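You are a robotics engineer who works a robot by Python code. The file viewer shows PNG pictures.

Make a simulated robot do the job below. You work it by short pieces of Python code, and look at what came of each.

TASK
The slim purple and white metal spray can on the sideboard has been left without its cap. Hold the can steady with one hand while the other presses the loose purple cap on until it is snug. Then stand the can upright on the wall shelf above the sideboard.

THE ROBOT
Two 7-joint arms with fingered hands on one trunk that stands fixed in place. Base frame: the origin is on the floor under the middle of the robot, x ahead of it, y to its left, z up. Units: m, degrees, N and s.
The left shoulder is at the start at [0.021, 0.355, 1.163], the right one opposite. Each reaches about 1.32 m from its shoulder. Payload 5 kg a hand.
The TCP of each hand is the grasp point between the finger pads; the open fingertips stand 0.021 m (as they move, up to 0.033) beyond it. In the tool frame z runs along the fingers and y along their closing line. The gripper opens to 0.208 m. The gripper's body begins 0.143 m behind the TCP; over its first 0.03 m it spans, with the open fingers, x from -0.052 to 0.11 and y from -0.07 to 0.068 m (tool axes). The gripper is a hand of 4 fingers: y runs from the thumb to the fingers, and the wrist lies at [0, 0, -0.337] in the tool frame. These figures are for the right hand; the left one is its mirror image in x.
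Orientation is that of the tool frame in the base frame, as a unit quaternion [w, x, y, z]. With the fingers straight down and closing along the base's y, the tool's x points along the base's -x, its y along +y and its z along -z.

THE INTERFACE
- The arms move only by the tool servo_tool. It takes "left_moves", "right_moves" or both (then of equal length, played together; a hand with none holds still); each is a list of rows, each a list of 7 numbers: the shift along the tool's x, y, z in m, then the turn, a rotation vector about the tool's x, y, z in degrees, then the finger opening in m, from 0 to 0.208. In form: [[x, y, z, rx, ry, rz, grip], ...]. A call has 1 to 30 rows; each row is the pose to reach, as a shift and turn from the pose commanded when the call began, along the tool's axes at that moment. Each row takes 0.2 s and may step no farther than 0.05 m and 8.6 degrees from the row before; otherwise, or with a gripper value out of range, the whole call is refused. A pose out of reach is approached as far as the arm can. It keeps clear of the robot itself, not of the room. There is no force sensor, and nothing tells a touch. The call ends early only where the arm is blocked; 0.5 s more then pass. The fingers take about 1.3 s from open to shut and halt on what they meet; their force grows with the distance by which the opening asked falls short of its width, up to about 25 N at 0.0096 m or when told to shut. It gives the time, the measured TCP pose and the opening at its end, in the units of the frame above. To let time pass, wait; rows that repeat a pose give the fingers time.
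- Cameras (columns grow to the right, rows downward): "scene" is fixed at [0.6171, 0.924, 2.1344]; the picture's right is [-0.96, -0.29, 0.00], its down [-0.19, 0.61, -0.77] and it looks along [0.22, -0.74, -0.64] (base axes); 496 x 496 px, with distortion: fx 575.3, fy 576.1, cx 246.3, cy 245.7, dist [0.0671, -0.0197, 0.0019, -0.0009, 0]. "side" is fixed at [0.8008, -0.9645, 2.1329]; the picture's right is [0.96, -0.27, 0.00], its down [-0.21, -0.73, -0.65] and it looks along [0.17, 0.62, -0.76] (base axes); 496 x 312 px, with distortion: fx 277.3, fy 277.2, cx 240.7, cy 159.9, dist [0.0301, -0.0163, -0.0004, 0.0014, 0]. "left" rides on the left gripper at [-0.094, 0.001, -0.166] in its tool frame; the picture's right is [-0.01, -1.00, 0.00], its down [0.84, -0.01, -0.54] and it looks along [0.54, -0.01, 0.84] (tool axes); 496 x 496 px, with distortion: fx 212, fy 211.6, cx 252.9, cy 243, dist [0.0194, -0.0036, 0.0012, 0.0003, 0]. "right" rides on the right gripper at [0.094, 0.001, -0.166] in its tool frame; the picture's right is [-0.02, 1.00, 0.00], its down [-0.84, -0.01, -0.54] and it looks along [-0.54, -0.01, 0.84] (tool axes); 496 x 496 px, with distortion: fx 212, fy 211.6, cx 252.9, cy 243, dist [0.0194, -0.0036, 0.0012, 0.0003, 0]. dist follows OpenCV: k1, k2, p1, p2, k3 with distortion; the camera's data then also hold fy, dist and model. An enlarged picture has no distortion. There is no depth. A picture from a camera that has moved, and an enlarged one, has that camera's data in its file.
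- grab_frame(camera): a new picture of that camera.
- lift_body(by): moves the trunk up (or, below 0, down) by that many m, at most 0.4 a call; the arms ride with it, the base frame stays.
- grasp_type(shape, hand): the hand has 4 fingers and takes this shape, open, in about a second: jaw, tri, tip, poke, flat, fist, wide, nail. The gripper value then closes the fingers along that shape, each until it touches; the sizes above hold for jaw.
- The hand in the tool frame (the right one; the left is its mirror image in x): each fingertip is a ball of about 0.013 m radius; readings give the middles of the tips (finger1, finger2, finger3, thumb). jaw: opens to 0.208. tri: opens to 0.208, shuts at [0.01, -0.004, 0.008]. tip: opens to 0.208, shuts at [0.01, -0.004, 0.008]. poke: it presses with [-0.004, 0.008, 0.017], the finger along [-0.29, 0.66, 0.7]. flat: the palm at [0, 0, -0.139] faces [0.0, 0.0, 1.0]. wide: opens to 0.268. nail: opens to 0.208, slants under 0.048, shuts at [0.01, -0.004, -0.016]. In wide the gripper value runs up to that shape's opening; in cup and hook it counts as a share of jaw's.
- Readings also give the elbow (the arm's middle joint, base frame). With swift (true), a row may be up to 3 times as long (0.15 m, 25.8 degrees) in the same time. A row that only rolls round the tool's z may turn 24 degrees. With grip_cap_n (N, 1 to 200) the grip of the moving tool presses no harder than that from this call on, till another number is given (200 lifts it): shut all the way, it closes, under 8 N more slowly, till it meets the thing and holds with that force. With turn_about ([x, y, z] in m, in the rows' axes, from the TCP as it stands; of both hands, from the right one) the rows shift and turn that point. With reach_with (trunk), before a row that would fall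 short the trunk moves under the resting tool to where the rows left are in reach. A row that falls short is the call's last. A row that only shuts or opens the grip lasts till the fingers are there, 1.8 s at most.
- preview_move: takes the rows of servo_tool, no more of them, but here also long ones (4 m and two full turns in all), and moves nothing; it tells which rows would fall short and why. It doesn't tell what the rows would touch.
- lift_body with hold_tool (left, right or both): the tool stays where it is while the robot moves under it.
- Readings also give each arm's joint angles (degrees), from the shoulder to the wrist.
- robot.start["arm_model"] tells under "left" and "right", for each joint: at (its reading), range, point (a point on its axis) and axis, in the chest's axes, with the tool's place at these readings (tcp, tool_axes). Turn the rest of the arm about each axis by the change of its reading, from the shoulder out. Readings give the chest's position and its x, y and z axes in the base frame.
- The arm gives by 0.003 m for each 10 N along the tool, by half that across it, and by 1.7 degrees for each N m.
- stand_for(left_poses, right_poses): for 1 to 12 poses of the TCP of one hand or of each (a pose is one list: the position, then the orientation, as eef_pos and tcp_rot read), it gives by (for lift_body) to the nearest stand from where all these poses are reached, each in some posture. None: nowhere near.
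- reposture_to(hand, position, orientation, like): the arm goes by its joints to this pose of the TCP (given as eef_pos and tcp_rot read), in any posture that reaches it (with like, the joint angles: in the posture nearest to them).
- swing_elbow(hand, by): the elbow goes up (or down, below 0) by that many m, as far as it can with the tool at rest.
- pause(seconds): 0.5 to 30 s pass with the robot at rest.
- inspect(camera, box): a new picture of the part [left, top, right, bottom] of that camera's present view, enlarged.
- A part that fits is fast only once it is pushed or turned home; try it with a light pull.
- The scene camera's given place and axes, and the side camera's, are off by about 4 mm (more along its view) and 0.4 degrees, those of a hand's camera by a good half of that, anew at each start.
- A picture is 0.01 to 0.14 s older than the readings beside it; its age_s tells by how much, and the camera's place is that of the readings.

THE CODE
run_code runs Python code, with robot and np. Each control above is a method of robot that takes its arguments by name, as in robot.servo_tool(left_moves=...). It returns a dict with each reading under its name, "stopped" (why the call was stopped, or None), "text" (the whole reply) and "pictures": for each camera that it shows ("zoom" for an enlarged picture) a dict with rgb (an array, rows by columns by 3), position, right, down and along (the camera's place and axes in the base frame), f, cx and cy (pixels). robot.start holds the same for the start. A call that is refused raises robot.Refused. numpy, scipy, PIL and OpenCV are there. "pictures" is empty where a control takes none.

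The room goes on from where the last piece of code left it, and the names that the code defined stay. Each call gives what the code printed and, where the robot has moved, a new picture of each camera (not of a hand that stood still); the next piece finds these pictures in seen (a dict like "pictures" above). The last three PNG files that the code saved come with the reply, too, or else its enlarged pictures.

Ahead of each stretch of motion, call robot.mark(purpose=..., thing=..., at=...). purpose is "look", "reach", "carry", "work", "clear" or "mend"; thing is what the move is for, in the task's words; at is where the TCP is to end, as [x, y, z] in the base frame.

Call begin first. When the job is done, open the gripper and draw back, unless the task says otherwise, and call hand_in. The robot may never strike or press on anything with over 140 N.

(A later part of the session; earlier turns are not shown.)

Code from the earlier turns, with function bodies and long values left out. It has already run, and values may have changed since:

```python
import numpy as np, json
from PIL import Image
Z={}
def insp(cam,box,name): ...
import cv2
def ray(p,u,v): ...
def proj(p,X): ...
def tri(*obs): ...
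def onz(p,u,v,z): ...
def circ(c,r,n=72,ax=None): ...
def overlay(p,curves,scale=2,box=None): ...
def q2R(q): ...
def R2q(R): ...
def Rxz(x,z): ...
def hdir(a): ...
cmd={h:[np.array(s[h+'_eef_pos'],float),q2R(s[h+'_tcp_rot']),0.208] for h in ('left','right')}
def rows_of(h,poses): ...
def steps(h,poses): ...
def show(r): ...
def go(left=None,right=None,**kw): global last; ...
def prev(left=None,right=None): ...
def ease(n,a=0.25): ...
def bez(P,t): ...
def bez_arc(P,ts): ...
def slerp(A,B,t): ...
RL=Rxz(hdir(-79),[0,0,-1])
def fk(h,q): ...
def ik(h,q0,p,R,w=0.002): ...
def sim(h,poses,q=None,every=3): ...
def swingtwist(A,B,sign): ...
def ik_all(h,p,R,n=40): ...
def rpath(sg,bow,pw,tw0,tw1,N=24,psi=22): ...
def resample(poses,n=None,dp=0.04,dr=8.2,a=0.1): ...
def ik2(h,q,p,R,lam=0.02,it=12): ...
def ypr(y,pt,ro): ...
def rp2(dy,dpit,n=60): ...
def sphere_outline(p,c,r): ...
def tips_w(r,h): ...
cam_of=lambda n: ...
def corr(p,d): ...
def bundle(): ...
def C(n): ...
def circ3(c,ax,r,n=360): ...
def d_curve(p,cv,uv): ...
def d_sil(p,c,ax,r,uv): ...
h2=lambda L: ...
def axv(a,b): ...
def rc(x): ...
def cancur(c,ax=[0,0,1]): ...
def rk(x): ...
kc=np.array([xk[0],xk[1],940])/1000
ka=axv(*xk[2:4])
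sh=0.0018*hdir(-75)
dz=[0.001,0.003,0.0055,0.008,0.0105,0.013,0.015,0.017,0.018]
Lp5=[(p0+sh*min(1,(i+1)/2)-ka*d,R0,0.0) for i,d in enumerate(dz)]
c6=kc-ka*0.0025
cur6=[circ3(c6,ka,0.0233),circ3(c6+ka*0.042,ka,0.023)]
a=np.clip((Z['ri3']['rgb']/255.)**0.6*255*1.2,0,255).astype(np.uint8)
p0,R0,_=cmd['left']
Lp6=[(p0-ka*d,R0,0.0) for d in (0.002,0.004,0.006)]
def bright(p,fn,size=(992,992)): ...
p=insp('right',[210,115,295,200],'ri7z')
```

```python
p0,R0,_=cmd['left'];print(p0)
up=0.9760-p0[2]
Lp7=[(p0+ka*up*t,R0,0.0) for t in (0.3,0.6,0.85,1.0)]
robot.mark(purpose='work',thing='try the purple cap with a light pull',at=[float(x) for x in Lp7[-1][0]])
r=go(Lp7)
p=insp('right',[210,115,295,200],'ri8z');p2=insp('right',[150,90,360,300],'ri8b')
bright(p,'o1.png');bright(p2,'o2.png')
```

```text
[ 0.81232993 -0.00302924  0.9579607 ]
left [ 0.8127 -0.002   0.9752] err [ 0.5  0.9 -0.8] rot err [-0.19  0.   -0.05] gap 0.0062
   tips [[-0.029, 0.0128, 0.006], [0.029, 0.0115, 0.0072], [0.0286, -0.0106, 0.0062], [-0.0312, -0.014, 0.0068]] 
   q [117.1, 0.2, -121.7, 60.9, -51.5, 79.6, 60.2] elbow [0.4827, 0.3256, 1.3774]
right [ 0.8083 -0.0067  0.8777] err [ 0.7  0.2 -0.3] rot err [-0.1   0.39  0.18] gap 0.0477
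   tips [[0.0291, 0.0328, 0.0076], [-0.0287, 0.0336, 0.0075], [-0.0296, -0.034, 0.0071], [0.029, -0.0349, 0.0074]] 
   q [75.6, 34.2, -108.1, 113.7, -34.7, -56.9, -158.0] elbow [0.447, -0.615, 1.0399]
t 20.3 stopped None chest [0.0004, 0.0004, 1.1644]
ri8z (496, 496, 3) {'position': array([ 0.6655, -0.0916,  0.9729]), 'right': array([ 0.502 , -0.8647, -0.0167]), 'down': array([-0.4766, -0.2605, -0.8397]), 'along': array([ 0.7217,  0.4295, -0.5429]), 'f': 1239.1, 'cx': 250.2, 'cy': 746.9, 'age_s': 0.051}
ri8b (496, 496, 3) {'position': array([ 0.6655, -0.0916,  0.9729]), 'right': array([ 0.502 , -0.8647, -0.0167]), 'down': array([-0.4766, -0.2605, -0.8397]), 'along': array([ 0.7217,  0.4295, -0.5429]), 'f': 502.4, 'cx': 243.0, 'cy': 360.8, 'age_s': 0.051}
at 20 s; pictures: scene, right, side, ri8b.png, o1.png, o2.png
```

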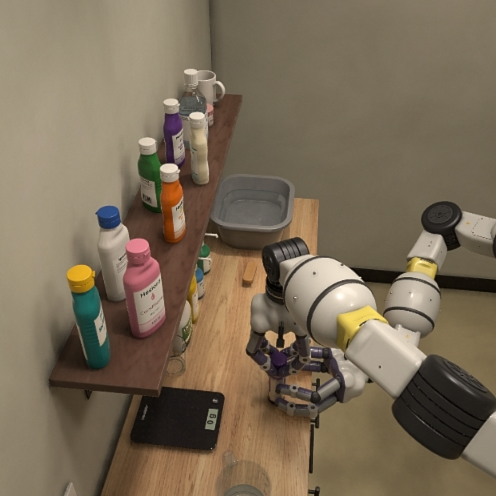

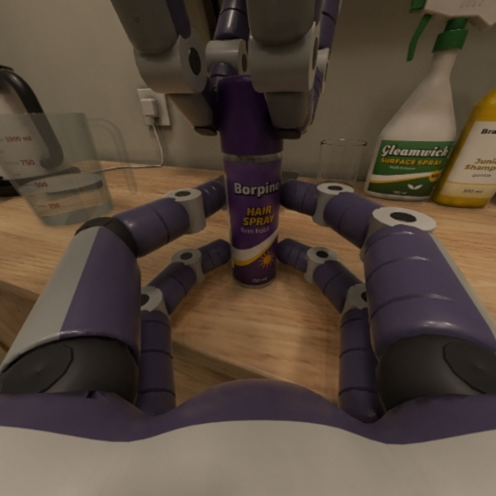

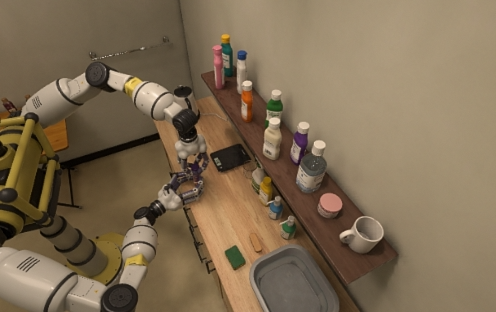

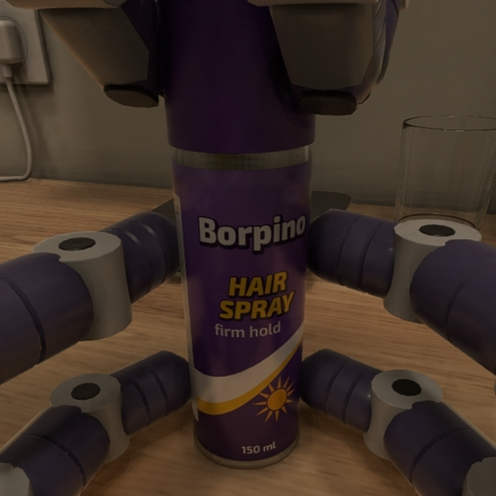

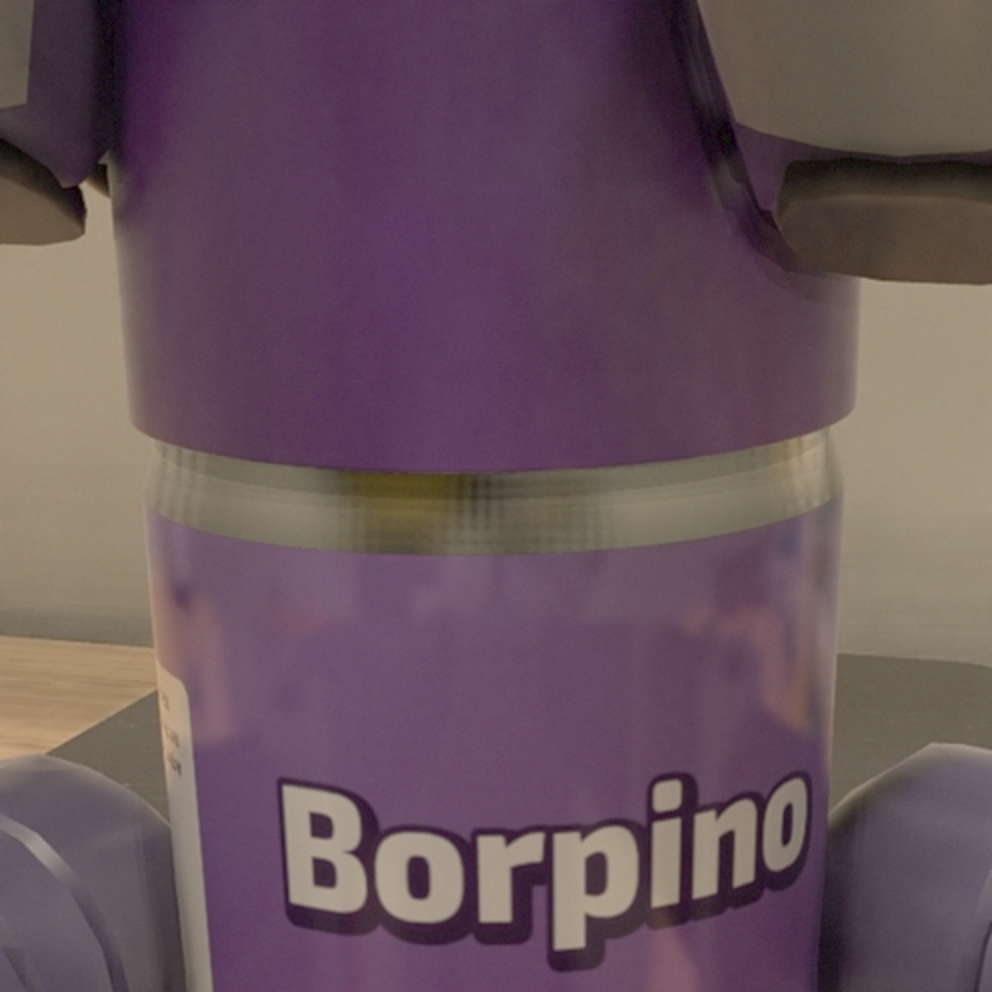

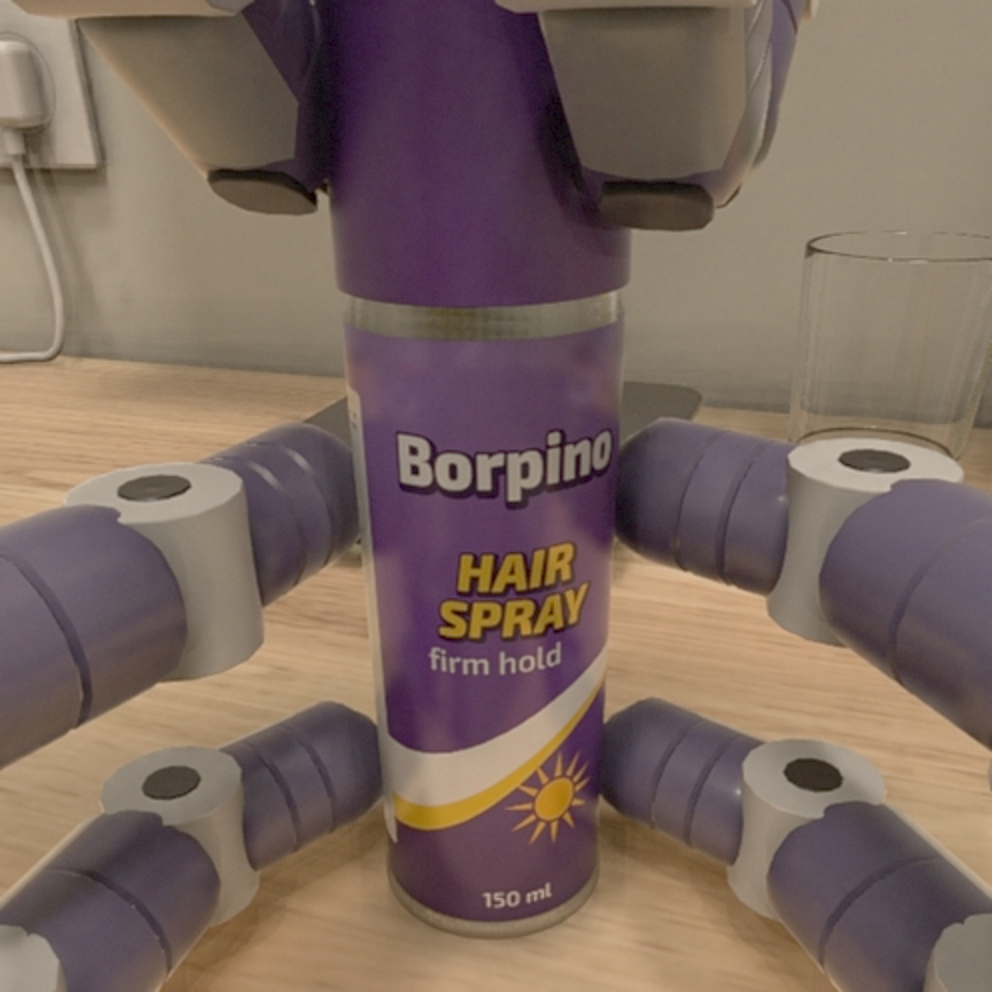

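```python
def reg(a,b,box):
    A=cv2.cvtColor(Z[a]['rgb'],cv2.COLOR_RGB2GRAY).astype(np.float32);B=cv2.cvtColor(Z[b]['rgb'],cv2.COLOR_RGB2GRAY).astype(np.float32)
    l,t,r_,b_=box;W=np.array([[1,0,l],[0,1,t]],np.float32)
    cc_,W=cv2.findTransformECC(A[t:b_,l:r_],B,W,cv2.MOTION_TRANSLATION,(3,200,1e-7),None,5)
    return (W[:,2]-[l,t]).round(2),round(cc_,3)
for n,b in dict(label=(190,200,310,340),canbottom=(200,430,295,475),socket=(0,10,55,150),glass=(398,110,490,200),finger=(380,215,480,300),tableL=(5,185,70,215),tableLow=(130,465,190,494)).items():
    print(n,reg('ri4b','ri8b',b))
print('z: label',reg('ri7z','ri8z',(130,380,410,490)),reg('ri6z','ri8z',(130,380,410,490)),'rim',reg('ri7z','ri8z',(50,190,90,235)),reg('ri7z','ri8z',(405,190,450,230)))
insp('left',[200,130,310,270],'le8');insp('scene',[240,325,325,415],'sc8');insp('side',[160,140,225,205],'si8')
print('left cam: cap',reg('le5','le8',(150,290,335,450)),reg('le6','le8',(150,290,335,450)),'table',reg('le6','le8',(300,10,490,150)),'rfinger',reg('le6','le8',(30,100,240,180)))
```

```text
label (array([ 0.29, -0.23]), 0.982)
canbottom (array([-0.1 ,  0.24]), 0.984)
socket (array([ 0.72, -0.53]), 0.954)
glass (array([ 1.22, -0.45]), 0.966)
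finger (array([0.33, 0.  ]), 0.993)
tableL (array([ 0.05, -0.46]), 0.989)
tableLow (array([-42.71, -11.51]), 0.719)
z: label (array([-0.27, -1.08]), 1.0) (array([ 0.5 , -0.53]), 1.0) rim (array([-3.62, -6.83]), 0.998) (array([-3.43, -7.61]), 0.994)
le8 (496, 496, 3) {'position': array([0.793 , 0.0864, 1.1413]), 'right': array([0.9791, 0.2033, 0.0102]), 'down': array([ 0.1674, -0.833 ,  0.5273]), 'along': array([ 0.1157, -0.5146, -0.8496]), 'f': 751.8, 'cx': 240.6, 'cy': 399.9, 'age_s': 0.045}
sc8 (496, 496, 3) {'position': array([0.6171, 0.924 , 2.1344]), 'right': array([-0.9566, -0.2913,  0.    ]), 'down': array([-0.1863,  0.6116, -0.769 ]), 'along': array([ 0.224 , -0.7356, -0.6393]), 'f': 3208.5, 'cx': 46.6, 'cy': -440.1, 'age_s': 0.039}
si8 (312, 496, 3) {'position': array([ 0.8008, -0.9645,  2.1329]), 'right': array([ 0.963 , -0.2696,  0.    ]), 'down': array([-0.2052, -0.733 , -0.6485]), 'along': array([ 0.1748,  0.6245, -0.7612]), 'f': 1330.0, 'cx': 478.9, 'cy': 95.4, 'age_s': 0.046}
left cam: cap (array([-0.57,  0.74]), 0.986) (array([-0.62, -0.08]), 0.992) table (array([-2.17,  0.23]), 0.996) rfinger (array([-1.66,  1.85]), 0.996)
at 20 s; pictures: le8.png, sc8.png, si8.png
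```

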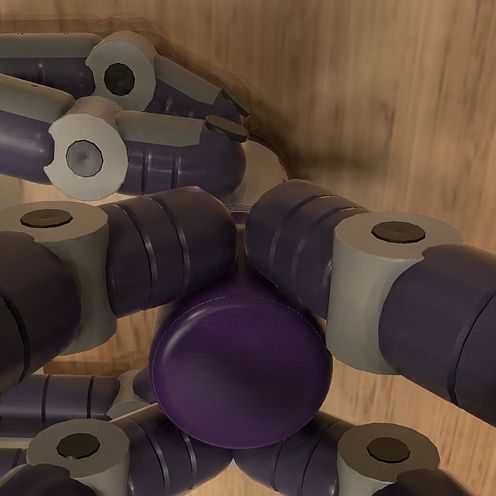

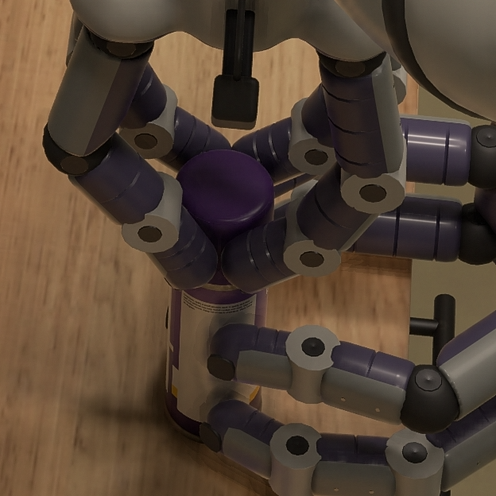

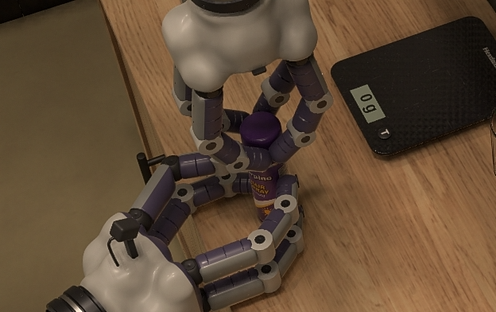

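```python
p0,R0,_=cmd['left']
Lp8=[(p0+ka*d,R0,0.0) for d in (0.001,0.002)]
robot.mark(purpose='work',thing='try the purple cap with a light pull',at=[float(x) for x in Lp8[-1][0]])
r=go(Lp8)
p=insp('right',[210,115,295,200],'ri9z');p2=insp('right',[150,90,360,300],'ri9b')
bright(p,'o1.png');bright(p2,'o2.png')
for n,b in dict(label=(190,200,310,340),canbottom=(200,430,295,475),socket=(0,10,55,150),glass=(398,110,490,200),finger=(380,215,480,300),tableL=(5,185,70,215)).items():
    print(n,reg('ri8b','ri9b',b))
print('z: label',reg('ri8z','ri9z',(130,380,410,490)))
```

```text
left [ 0.8129 -0.0039  0.9769] err [ 0.7 -1.  -1.1] rot err [-0.19  0.   -0.05] gap 0.0061
   tips [[-0.029, 0.0128, 0.006], [0.029, 0.0115, 0.0072], [0.0293, -0.0096, 0.0064], [-0.0312, -0.014, 0.0068]] 
   q [117.2, 0.3, -121.6, 61.0, -51.5, 79.6, 60.2] elbow [0.4821, 0.3279, 1.3757]
right [ 0.8083 -0.0064  0.8787] err [0.7 0.5 0.7] rot err [-0.04  0.16  0.16] gap 0.0477
   tips [[0.0291, 0.0328, 0.0076], [-0.0287, 0.0336, 0.0075], [-0.0296, -0.034, 0.0071], [0.0296, -0.0353, 0.0071]] 
   q [75.7, 34.2, -108.1, 113.8, -34.7, -57.0, -158.0] elbow [0.4421, -0.6143, 1.0419]
t 21.0 stopped None chest [0.0004, 0.0004, 1.1645]
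ri9z (496, 496, 3) {'position': array([ 0.6646, -0.0909,  0.9736]), 'right': array([ 0.5012, -0.8652, -0.0165]), 'down': array([-0.4762, -0.26  , -0.84  ]), 'along': array([ 0.7225,  0.4289, -0.5423]), 'f': 1239.1, 'cx': 250.2, 'cy': 746.9, 'age_s': 0.02}
ri9b (496, 496, 3) {'position': array([ 0.6646, -0.0909,  0.9736]), 'right': array([ 0.5012, -0.8652, -0.0165]), 'down': array([-0.4762, -0.26  , -0.84  ]), 'along': array([ 0.7225,  0.4289, -0.5423]), 'f': 502.4, 'cx': 243.0, 'cy': 360.8, 'age_s': 0.02}
label (array([-0.17, -0.25]), 0.997)
canbottom (array([-0.03,  0.33]), 0.945)
socket (array([0.46, 2.58]), 0.994)
glass (array([-0.78,  3.42]), 0.989)
finger (array([-0.04,  0.1 ]), 0.993)
tableL (array([1.05, 2.44]), 0.994)
z: label (array([-0.48, -0.71]), 1.0)
at 21 s; pictures: scene, side, ri9b.png, o1.png, o2.png
```

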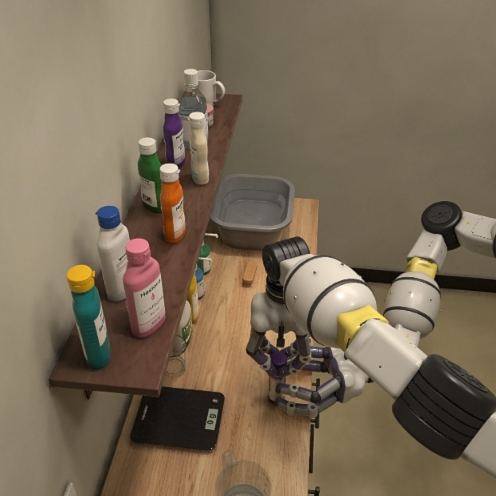

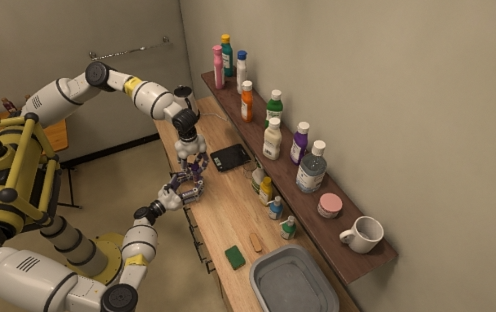

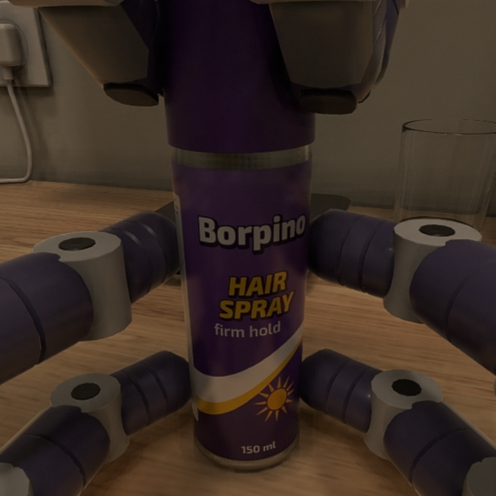

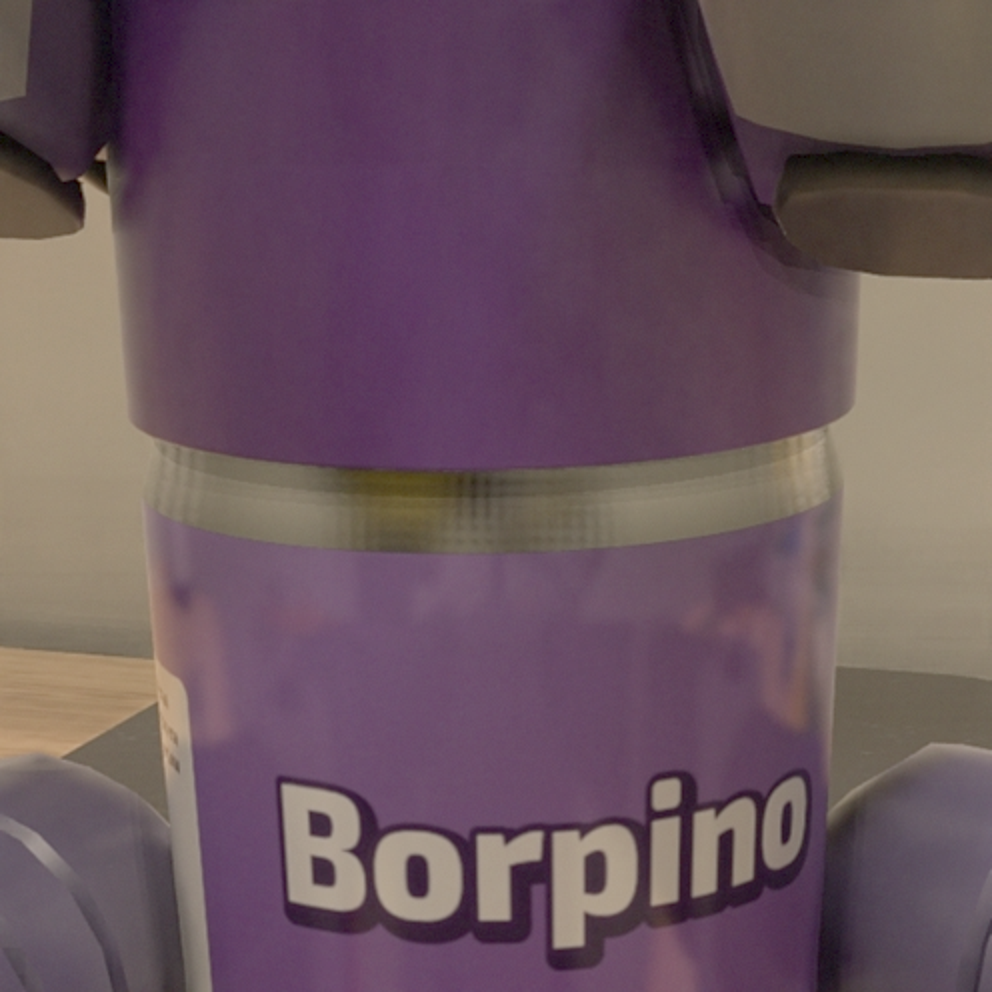

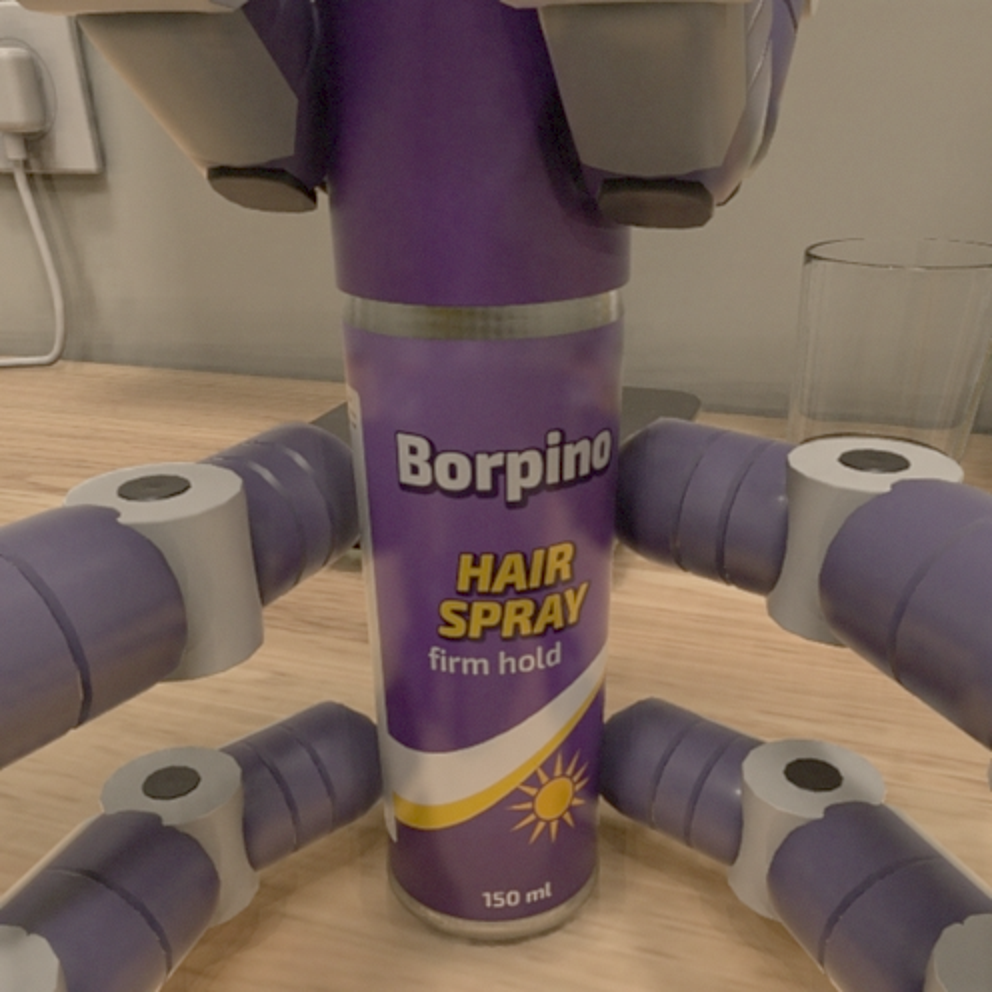

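```python
p0,R0,_=cmd['left']
at=lambda z:p0+ka*(z-p0[2])
Lp9=[(at(z),R0,0.0) for z in (0.974,0.969,0.965,0.965,0.969,0.973)]
pe=at(0.973);pAway=np.array([0.62,0.32,1.10])
Lp10=[(pe,R0,0.03),(pe,R0,0.06)]
ts=ease(14,0.25)
Lp10+=[(p,slerp(R0,RL,t),0.07+0.03*t) for p,t in zip(bez_arc([pe,pe+[0,0,0.12],pe+[-0.02,0.04,0.15],pAway],ts),ts)]
print([(round(float(np.linalg.norm(p[:2]-pe[:2])),3),round(float(p[2]),3)) for p,_,_ in Lp10])
r=prev(Lp9+Lp10)
if r['text'].startswith('every row'):
    robot.mark(purpose='work',thing='press the purple cap snug',at=[float(x) for x in pe])
    r=go(Lp9)
    p=insp('right',[210,115,295,200],'ri10z')
    robot.mark(purpose='clear',thing='the purple cap',at=[float(x) for x in pAway])
    r=go(Lp10)
    p=insp('right',[210,115,295,200],'ri11z');p2=insp('right',[130,60,370,300],'ri11b')
    bright(Z['ri10z'],'o0.png');bright(p,'o1.png');bright(p2,'o2.png')
```

```text
[(0.0, 0.973), (0.0, 0.973), (0.0, 0.979), (0.001, 0.998), (0.006, 1.029), (0.025, 1.066), (0.061, 1.089), (0.103, 1.1), (0.147, 1.105), (0.19, 1.107), (0.234, 1.107), (0.278, 1.106), (0.32, 1.104), (0.351, 1.102), (0.37, 1.1), (0.376, 1.1)]
L steps (np.float64(0.04366742355929157), np.float64(0.10639724273053268))
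every row is in reach
left fingertips at the last pose, as now bent (base frame): [[0.602, 0.346, 1.093], [0.614, 0.289, 1.093], [0.635, 0.293, 1.094], [0.628, 0.353, 1.093]]
left [ 0.8144 -0.0022  0.974 ] err [2.1 0.7 1. ] rot err [-0.19  0.    0.03] gap 0.0062
   tips [[-0.029, 0.0128, 0.006], [0.029, 0.0115, 0.0072], [0.0293, -0.0096, 0.0064], [-0.0312, -0.014, 0.0068]] 
   q [117.7, -0.1, -122.7, 61.1, -50.4, 79.1, 59.9] elbow [0.4788, 0.3219, 1.3776]
right [ 0.8082 -0.0072  0.8779] err [ 0.6 -0.3 -0.1] rot err [-0.01  0.33  0.23] gap 0.0477
   tips [[0.0291, 0.0328, 0.0076], [-0.0287, 0.0336, 0.0075], [-0.0296, -0.034, 0.0071], [0.0286, -0.0348, 0.0075]] 
   q [75.7, 34.3, -108.1, 113.8, -34.6, -57.0, -158.0] elbow [0.4426, -0.6128, 1.0435]
t 22.7 stopped None chest [0.0001, 0.0012, 1.1623]
ri10z (496, 496, 3) {'position': array([ 0.6653, -0.0909,  0.9728]), 'right': array([ 0.5017, -0.8649, -0.0155]), 'down': array([-0.4759, -0.2611, -0.8399]), 'along': array([ 0.7224,  0.4287, -0.5426]), 'f': 1239.1, 'cx': 250.2, 'cy': 746.9, 'age_s': 0.044}
left [0.6189 0.32   1.1003] err [-1.1  0.   0.3] rot err [-0.38 -0.28 -0.13] gap 0.0985
   tips [[-0.0292, 0.0623, 0.0077], [0.0292, 0.062, 0.009], [0.0293, -0.0623, 0.0078], [-0.0304, -0.0623, 0.0093]] 
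   q [141.3, 40.5, -125.8, 104.8, -54.0, 83.3, 60.9] elbow [0.2953, 0.6624, 1.4656]
right [ 0.8082 -0.0076  0.8779] err [ 0.6 -0.7 -0.1] rot err [-0.04  0.16 -0.  ] gap 0.0476
   tips [[0.0291, 0.0328, 0.0076], [-0.0287, 0.0336, 0.0075], [-0.0296, -0.034, 0.0071], [0.0286, -0.0348, 0.0075]] 
   q [75.6, 34.2, -108.1, 113.7, -34.8, -57.0, -158.0] elbow [0.441, -0.6123, 1.0393]
t 27.3 stopped None chest [0.0007, -0.0001, 1.1624]
ri11z (496, 496, 3) {'position': array([ 0.6652, -0.0911,  0.9726]), 'right': array([ 0.5007, -0.8654, -0.0153]), 'down': array([-0.4756, -0.2605, -0.8402]), 'along': array([ 0.7232,  0.428 , -0.5421]), 'f': 1239.1, 'cx': 250.2, 'cy': 746.9, 'age_s': 0.046}
ri11b (496, 496, 3) {'position': array([ 0.6652, -0.0911,  0.9726]), 'right': array([ 0.5007, -0.8654, -0.0153]), 'down': array([-0.4756, -0.2605, -0.8402]), 'along': array([ 0.7232,  0.428 , -0.5421]), 'f': 440.6, 'cx': 253.9, 'cy': 377.5, 'age_s': 0.046}
at 27 s; pictures: scene, right, left, side, o0.png, o1.png, o2.png
```

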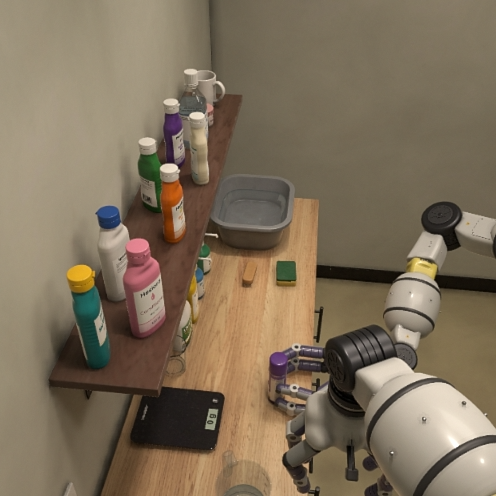

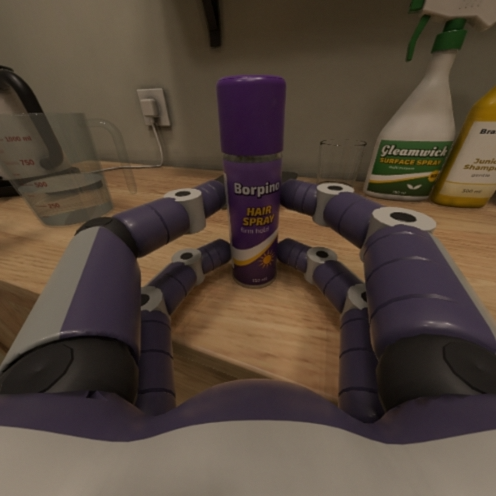

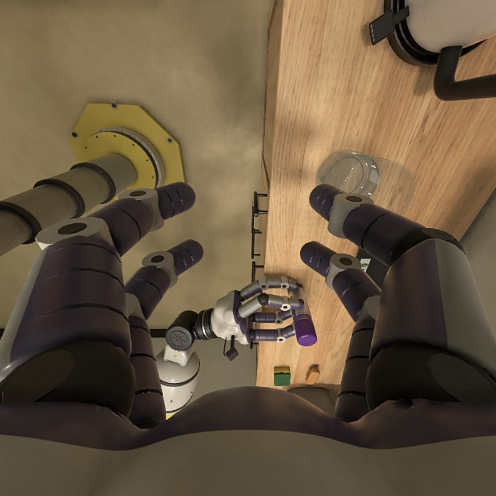

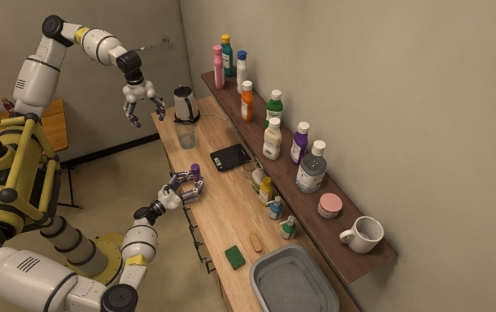

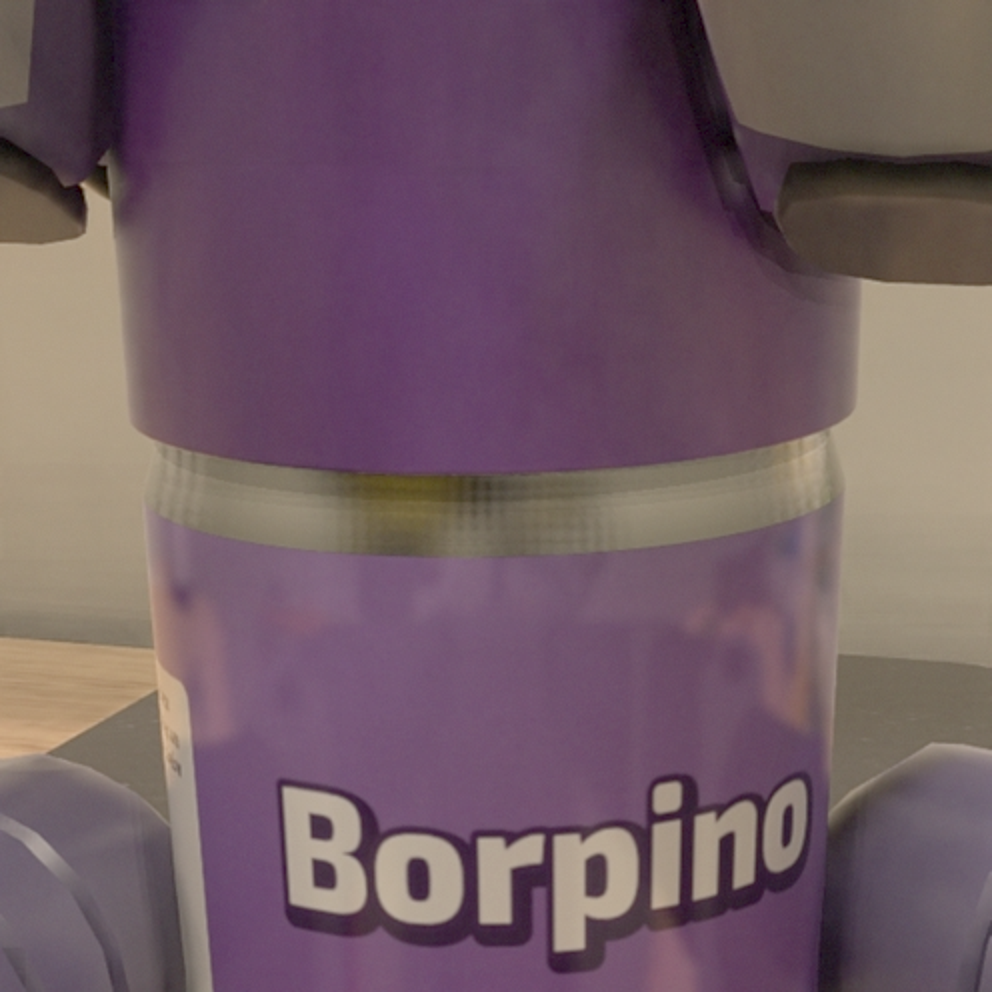

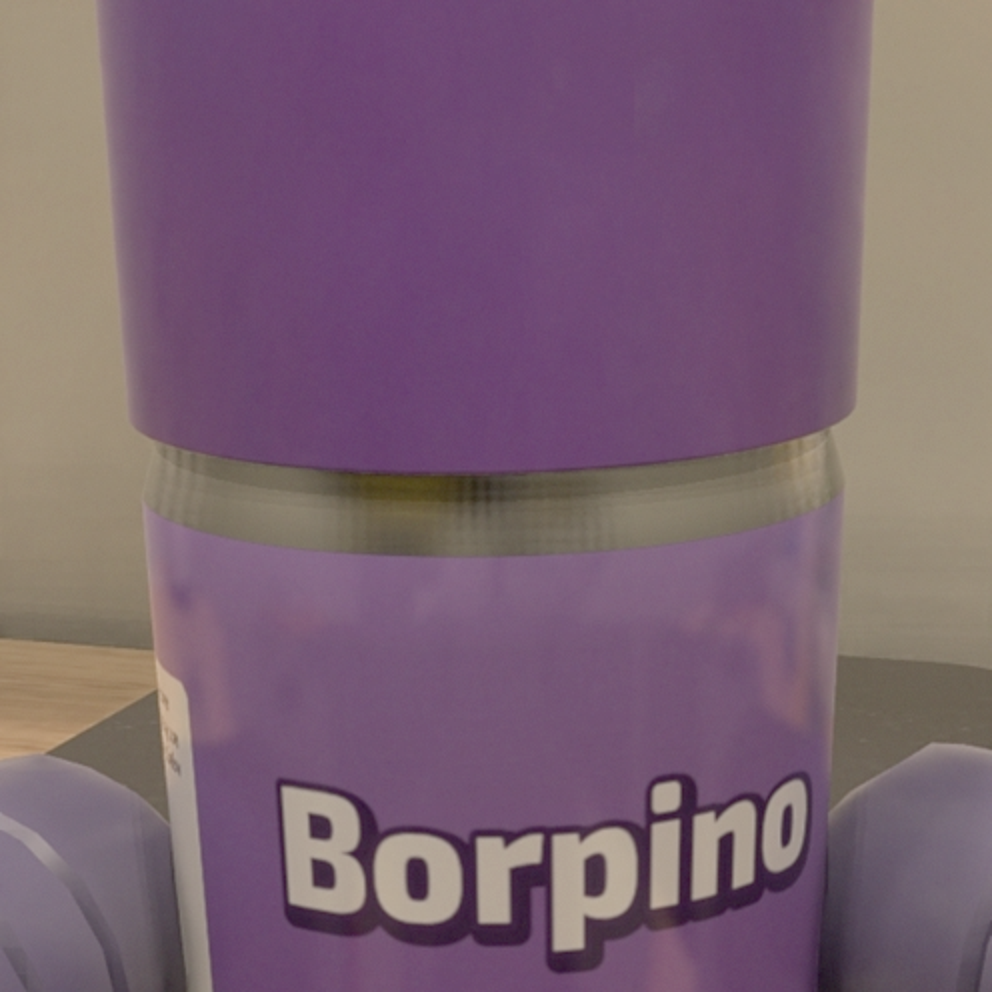

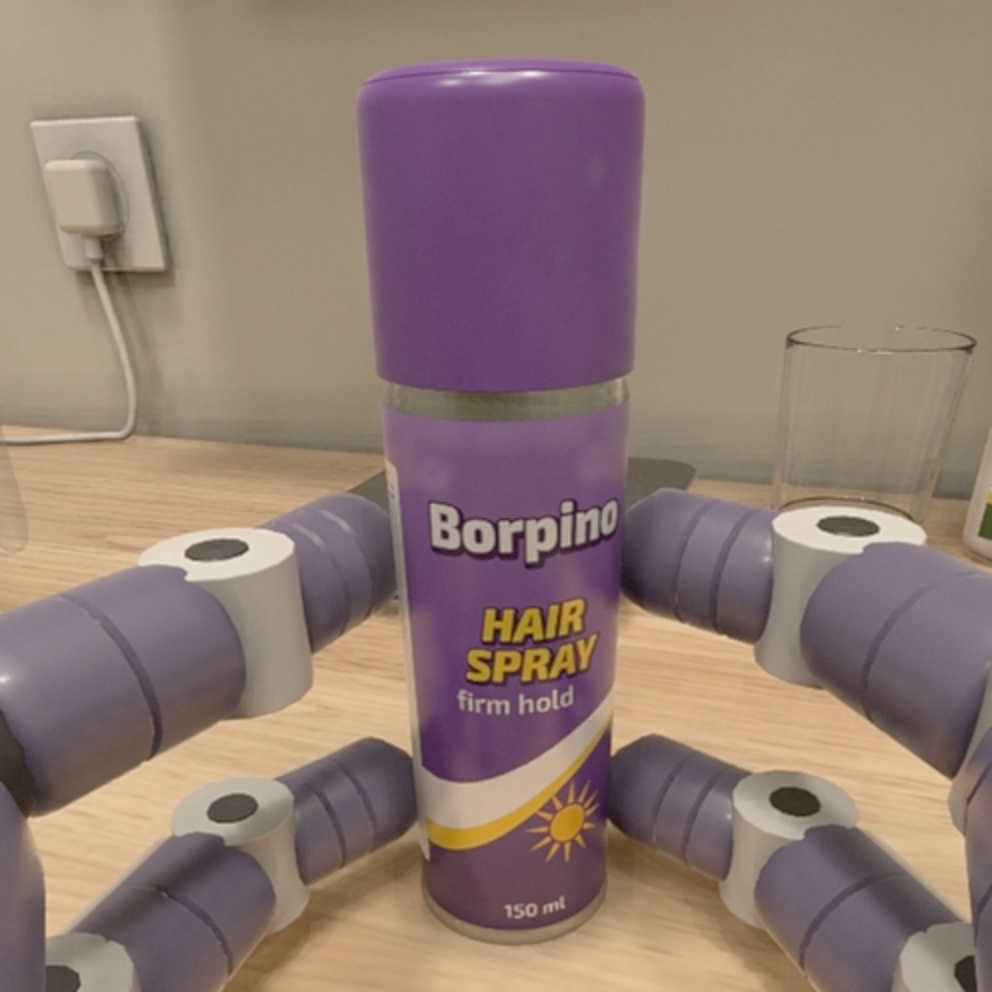

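```python
c1,_=tri((C('sc_sh1'),294,471),(C('si_sh1'),138,109));c2,_=tri((C('sc_sh2'),345,91),(C('si_sh2'),276,302));print(c1,c2)
U=(c2-c1)*[1,1,0];U/=np.linalg.norm(U);Nn=np.array([-U[1],U[0],0]);yawS=np.degrees(np.arctan2(Nn[1],Nn[0]));print(yawS)
zS=1.288
def shelf(u,v,z): p=c1+U*u+Nn*v;p[2]=z;return p
RS=Rxz([0,0,1],Nn)
pPre=shelf(0.288,-0.075,zS+0.0575+0.028)
p0,R0,g0=cmd['right']
ts=ease(20,0.25)
Rp4=[(p,slerp(R0,RS,t),g0) for p,t in zip(bez_arc([p0,p0+[0,0,0.25],pPre-0.10*Nn+[0,0,0.0],pPre],ts),ts)]
q=sim('right',Rp4,every=2)
pS=shelf(0.288,0.049,zS+0.0575)
q=sim('right',[(pS,RS,g0)],q)
r=prev(None,Rp4+[(pS+[0,0,0.02],RS,g0),(pS,RS,g0)])
if r['text'].startswith('every row'):
    robot.mark(purpose='carry',thing='the capped spray can to the wall shelf',at=[float(x) for x in pS])
    r=go(None,Rp4)
```

```text
[0.9449 0.371  1.2874] [ 1.1557 -0.8078  1.288 ]
10.138801980882908
1 [ 0.808 -0.007  0.882] [  76.   34. -108.  114.  -35.  -58. -158.] 0.0 elb [ 0.45 -0.61  1.04] wr [ 0.52 -0.17  0.88]
3 [ 0.808 -0.007  0.911] [  78.   34. -108.  116.  -31.  -59. -160.] 0.0 elb [ 0.45 -0.61  1.06] wr [ 0.51 -0.17  0.91]
5 [ 0.808 -0.004  0.969] [  83.   33. -107.  119.  -23.  -63. -163.] 0.0 elb [ 0.46 -0.61  1.1 ] wr [ 0.51 -0.16  0.97]
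7 [8.110e-01 1.000e-03 1.041e+00] [  89.   32. -105.  122.  -14.  -67. -167.] 0.0 elb [ 0.47 -0.59  1.15] wr [ 0.5  -0.14  1.04]
9 [0.815 0.01  1.113] [  96.   30. -102.  122.   -5.  -71. -169.] 0.0 elb [ 0.48 -0.58  1.2 ] wr [ 0.5  -0.11  1.11]
11 [0.822 0.021 1.184] [ 102.   27. -100.  120.    4.  -74. -171.] 0.0 elb [ 0.48 -0.55  1.25] wr [ 0.5  -0.09  1.18]
13 [0.835 0.034 1.255] [ 108.   24.  -98.  116.   13.  -75. -172.] 0.0 elb [ 0.48 -0.53  1.31] wr [ 0.51 -0.06  1.25]
15 [0.857 0.051 1.321] [ 116.   20.  -99.  110.   20.  -73. -172.] 0.0 elb [ 0.47 -0.49  1.37] wr [ 0.53 -0.03  1.32]
17 [0.892 0.067 1.365] [ 120.   16. -101.  102.   25.  -70. -172.] 0.0 elb [ 0.46 -0.46  1.41] wr [0.56 0.   1.36]
19 [0.918 0.074 1.373] [ 121.   13. -103.   97.   27.  -68. -172.] 0.0 elb [ 0.46 -0.44  1.42] wr [0.59 0.01 1.37]
20 [0.922 0.074 1.374] [ 122.   13. -103.   96.   27.  -67. -172.] 0.0 elb [ 0.46 -0.44  1.42] wr [0.59 0.02 1.37]
1 [1.044 0.096 1.346] [ 117.    6. -107.   77.   25.  -55. -172.] 0.0 elb [ 0.48 -0.37  1.38] wr [0.71 0.04 1.35]
R steps (np.float64(0.12425779653607245), np.float64(1.3240798679411474))
every row is in reach
right fingertips at the last pose, as now bent (base frame): [[1.056, 0.065, 1.374], [1.056, 0.064, 1.316], [1.045, 0.13, 1.316], [1.044, 0.131, 1.374]]
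left [0.6193 0.3201 1.0998] err [-0.7  0.1 -0.2] rot err [-0.15 -0.18 -0.04] gap 0.0984
   tips [[-0.0292, 0.0623, 0.0077], [0.0292, 0.062, 0.009], [0.0293, -0.0623, 0.0078], [-0.0304, -0.0623, 0.0093]] 
   q [141.6, 40.1, -126.3, 104.5, -53.6, 83.3, 60.6] elbow [0.2913, 0.6607, 1.4686]
right [0.9222 0.073  1.3738] err [ 0.4 -1.3  0.3] rot err [-0.09  0.07 -0.32] gap 0.0476
   tips [[0.0291, 0.0328, 0.0076], [-0.0287, 0.0336, 0.0075], [-0.0296, -0.034, 0.0071], [0.0286, -0.0348, 0.0075]] 
   q [132.9, 9.1, -117.0, 96.1, 32.2, -61.0, -159.5] elbow [0.4027, -0.4008, 1.4958]
t 31.8 stopped None chest [-0.0008, -0.0005, 1.1622]
at 32 s; pictures: scene, right, side
```

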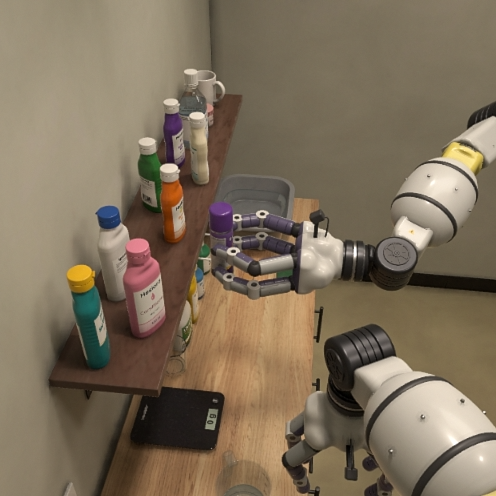

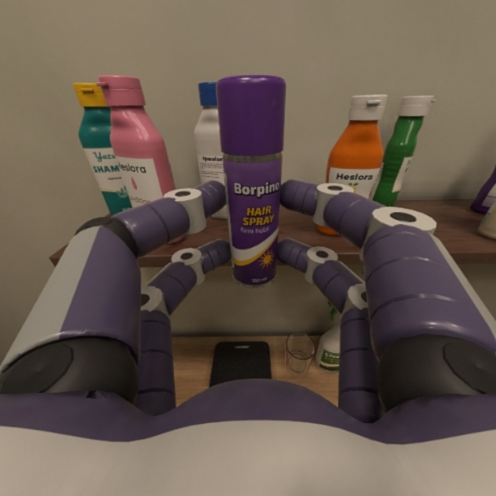

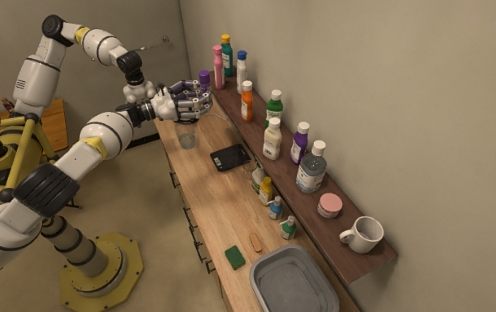

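```python
p=insp('right',[30,50,470,330],'ri12');insp('scene',[90,170,300,380],'sc12');insp('right',[130,60,370,300],'ri12b')
tgt=shelf(0.288,0.055,zS)
edge=np.array([shelf(u,0,zS) for u in np.linspace(0,0.7,20)]);back=np.array([shelf(u,0.2,zS) for u in np.linspace(0,0.7,20)])
cv=[edge,back,np.array([shelf(0,0,zS),shelf(0,0.2,zS)]),circ(tgt,0.0235)]
for u in (0.288-0.09,0.288+0.09): cv.append(np.array([shelf(u,0,zS),shelf(u,0.08,zS),shelf(u,0.08,zS+0.11),shelf(u,0,zS+0.11),shelf(u,0,zS)]))
overlay(C('ri12'),cv,3,(0,70,496,430)).save('o1.png');overlay(C('sc12'),cv).save('o2.png')
print('can in hand',reg('ri11b','ri12b',(205,240,300,400)))
```

```text
ri12 (496, 496, 3) {'position': array([0.7589, 0.0418, 1.4682]), 'right': array([ 0.1757, -0.9844, -0.0157]), 'down': array([-0.5331, -0.0818, -0.8422]), 'along': array([ 0.8276,  0.1563, -0.5391]), 'f': 242.9, 'cx': 251.3, 'cy': 284.5, 'age_s': 0.048}
sc12 (496, 496, 3) {'position': array([0.6171, 0.924 , 2.1344]), 'right': array([-0.9566, -0.2913,  0.    ]), 'down': array([-0.1863,  0.6116, -0.769 ]), 'along': array([ 0.224 , -0.7356, -0.6393]), 'f': 1364.8, 'cx': 368.6, 'cy': 179.2, 'age_s': 0.036}
ri12b (496, 496, 3) {'position': array([0.7589, 0.0418, 1.4682]), 'right': array([ 0.1757, -0.9844, -0.0157]), 'down': array([-0.5331, -0.0818, -0.8422]), 'along': array([ 0.8276,  0.1563, -0.5391]), 'f': 440.6, 'cx': 253.9, 'cy': 377.5, 'age_s': 0.048}
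can in hand (array([-0.22, -0.07]), 0.968)
at 32 s; pictures: ri12b.png, o1.png, o2.png
```

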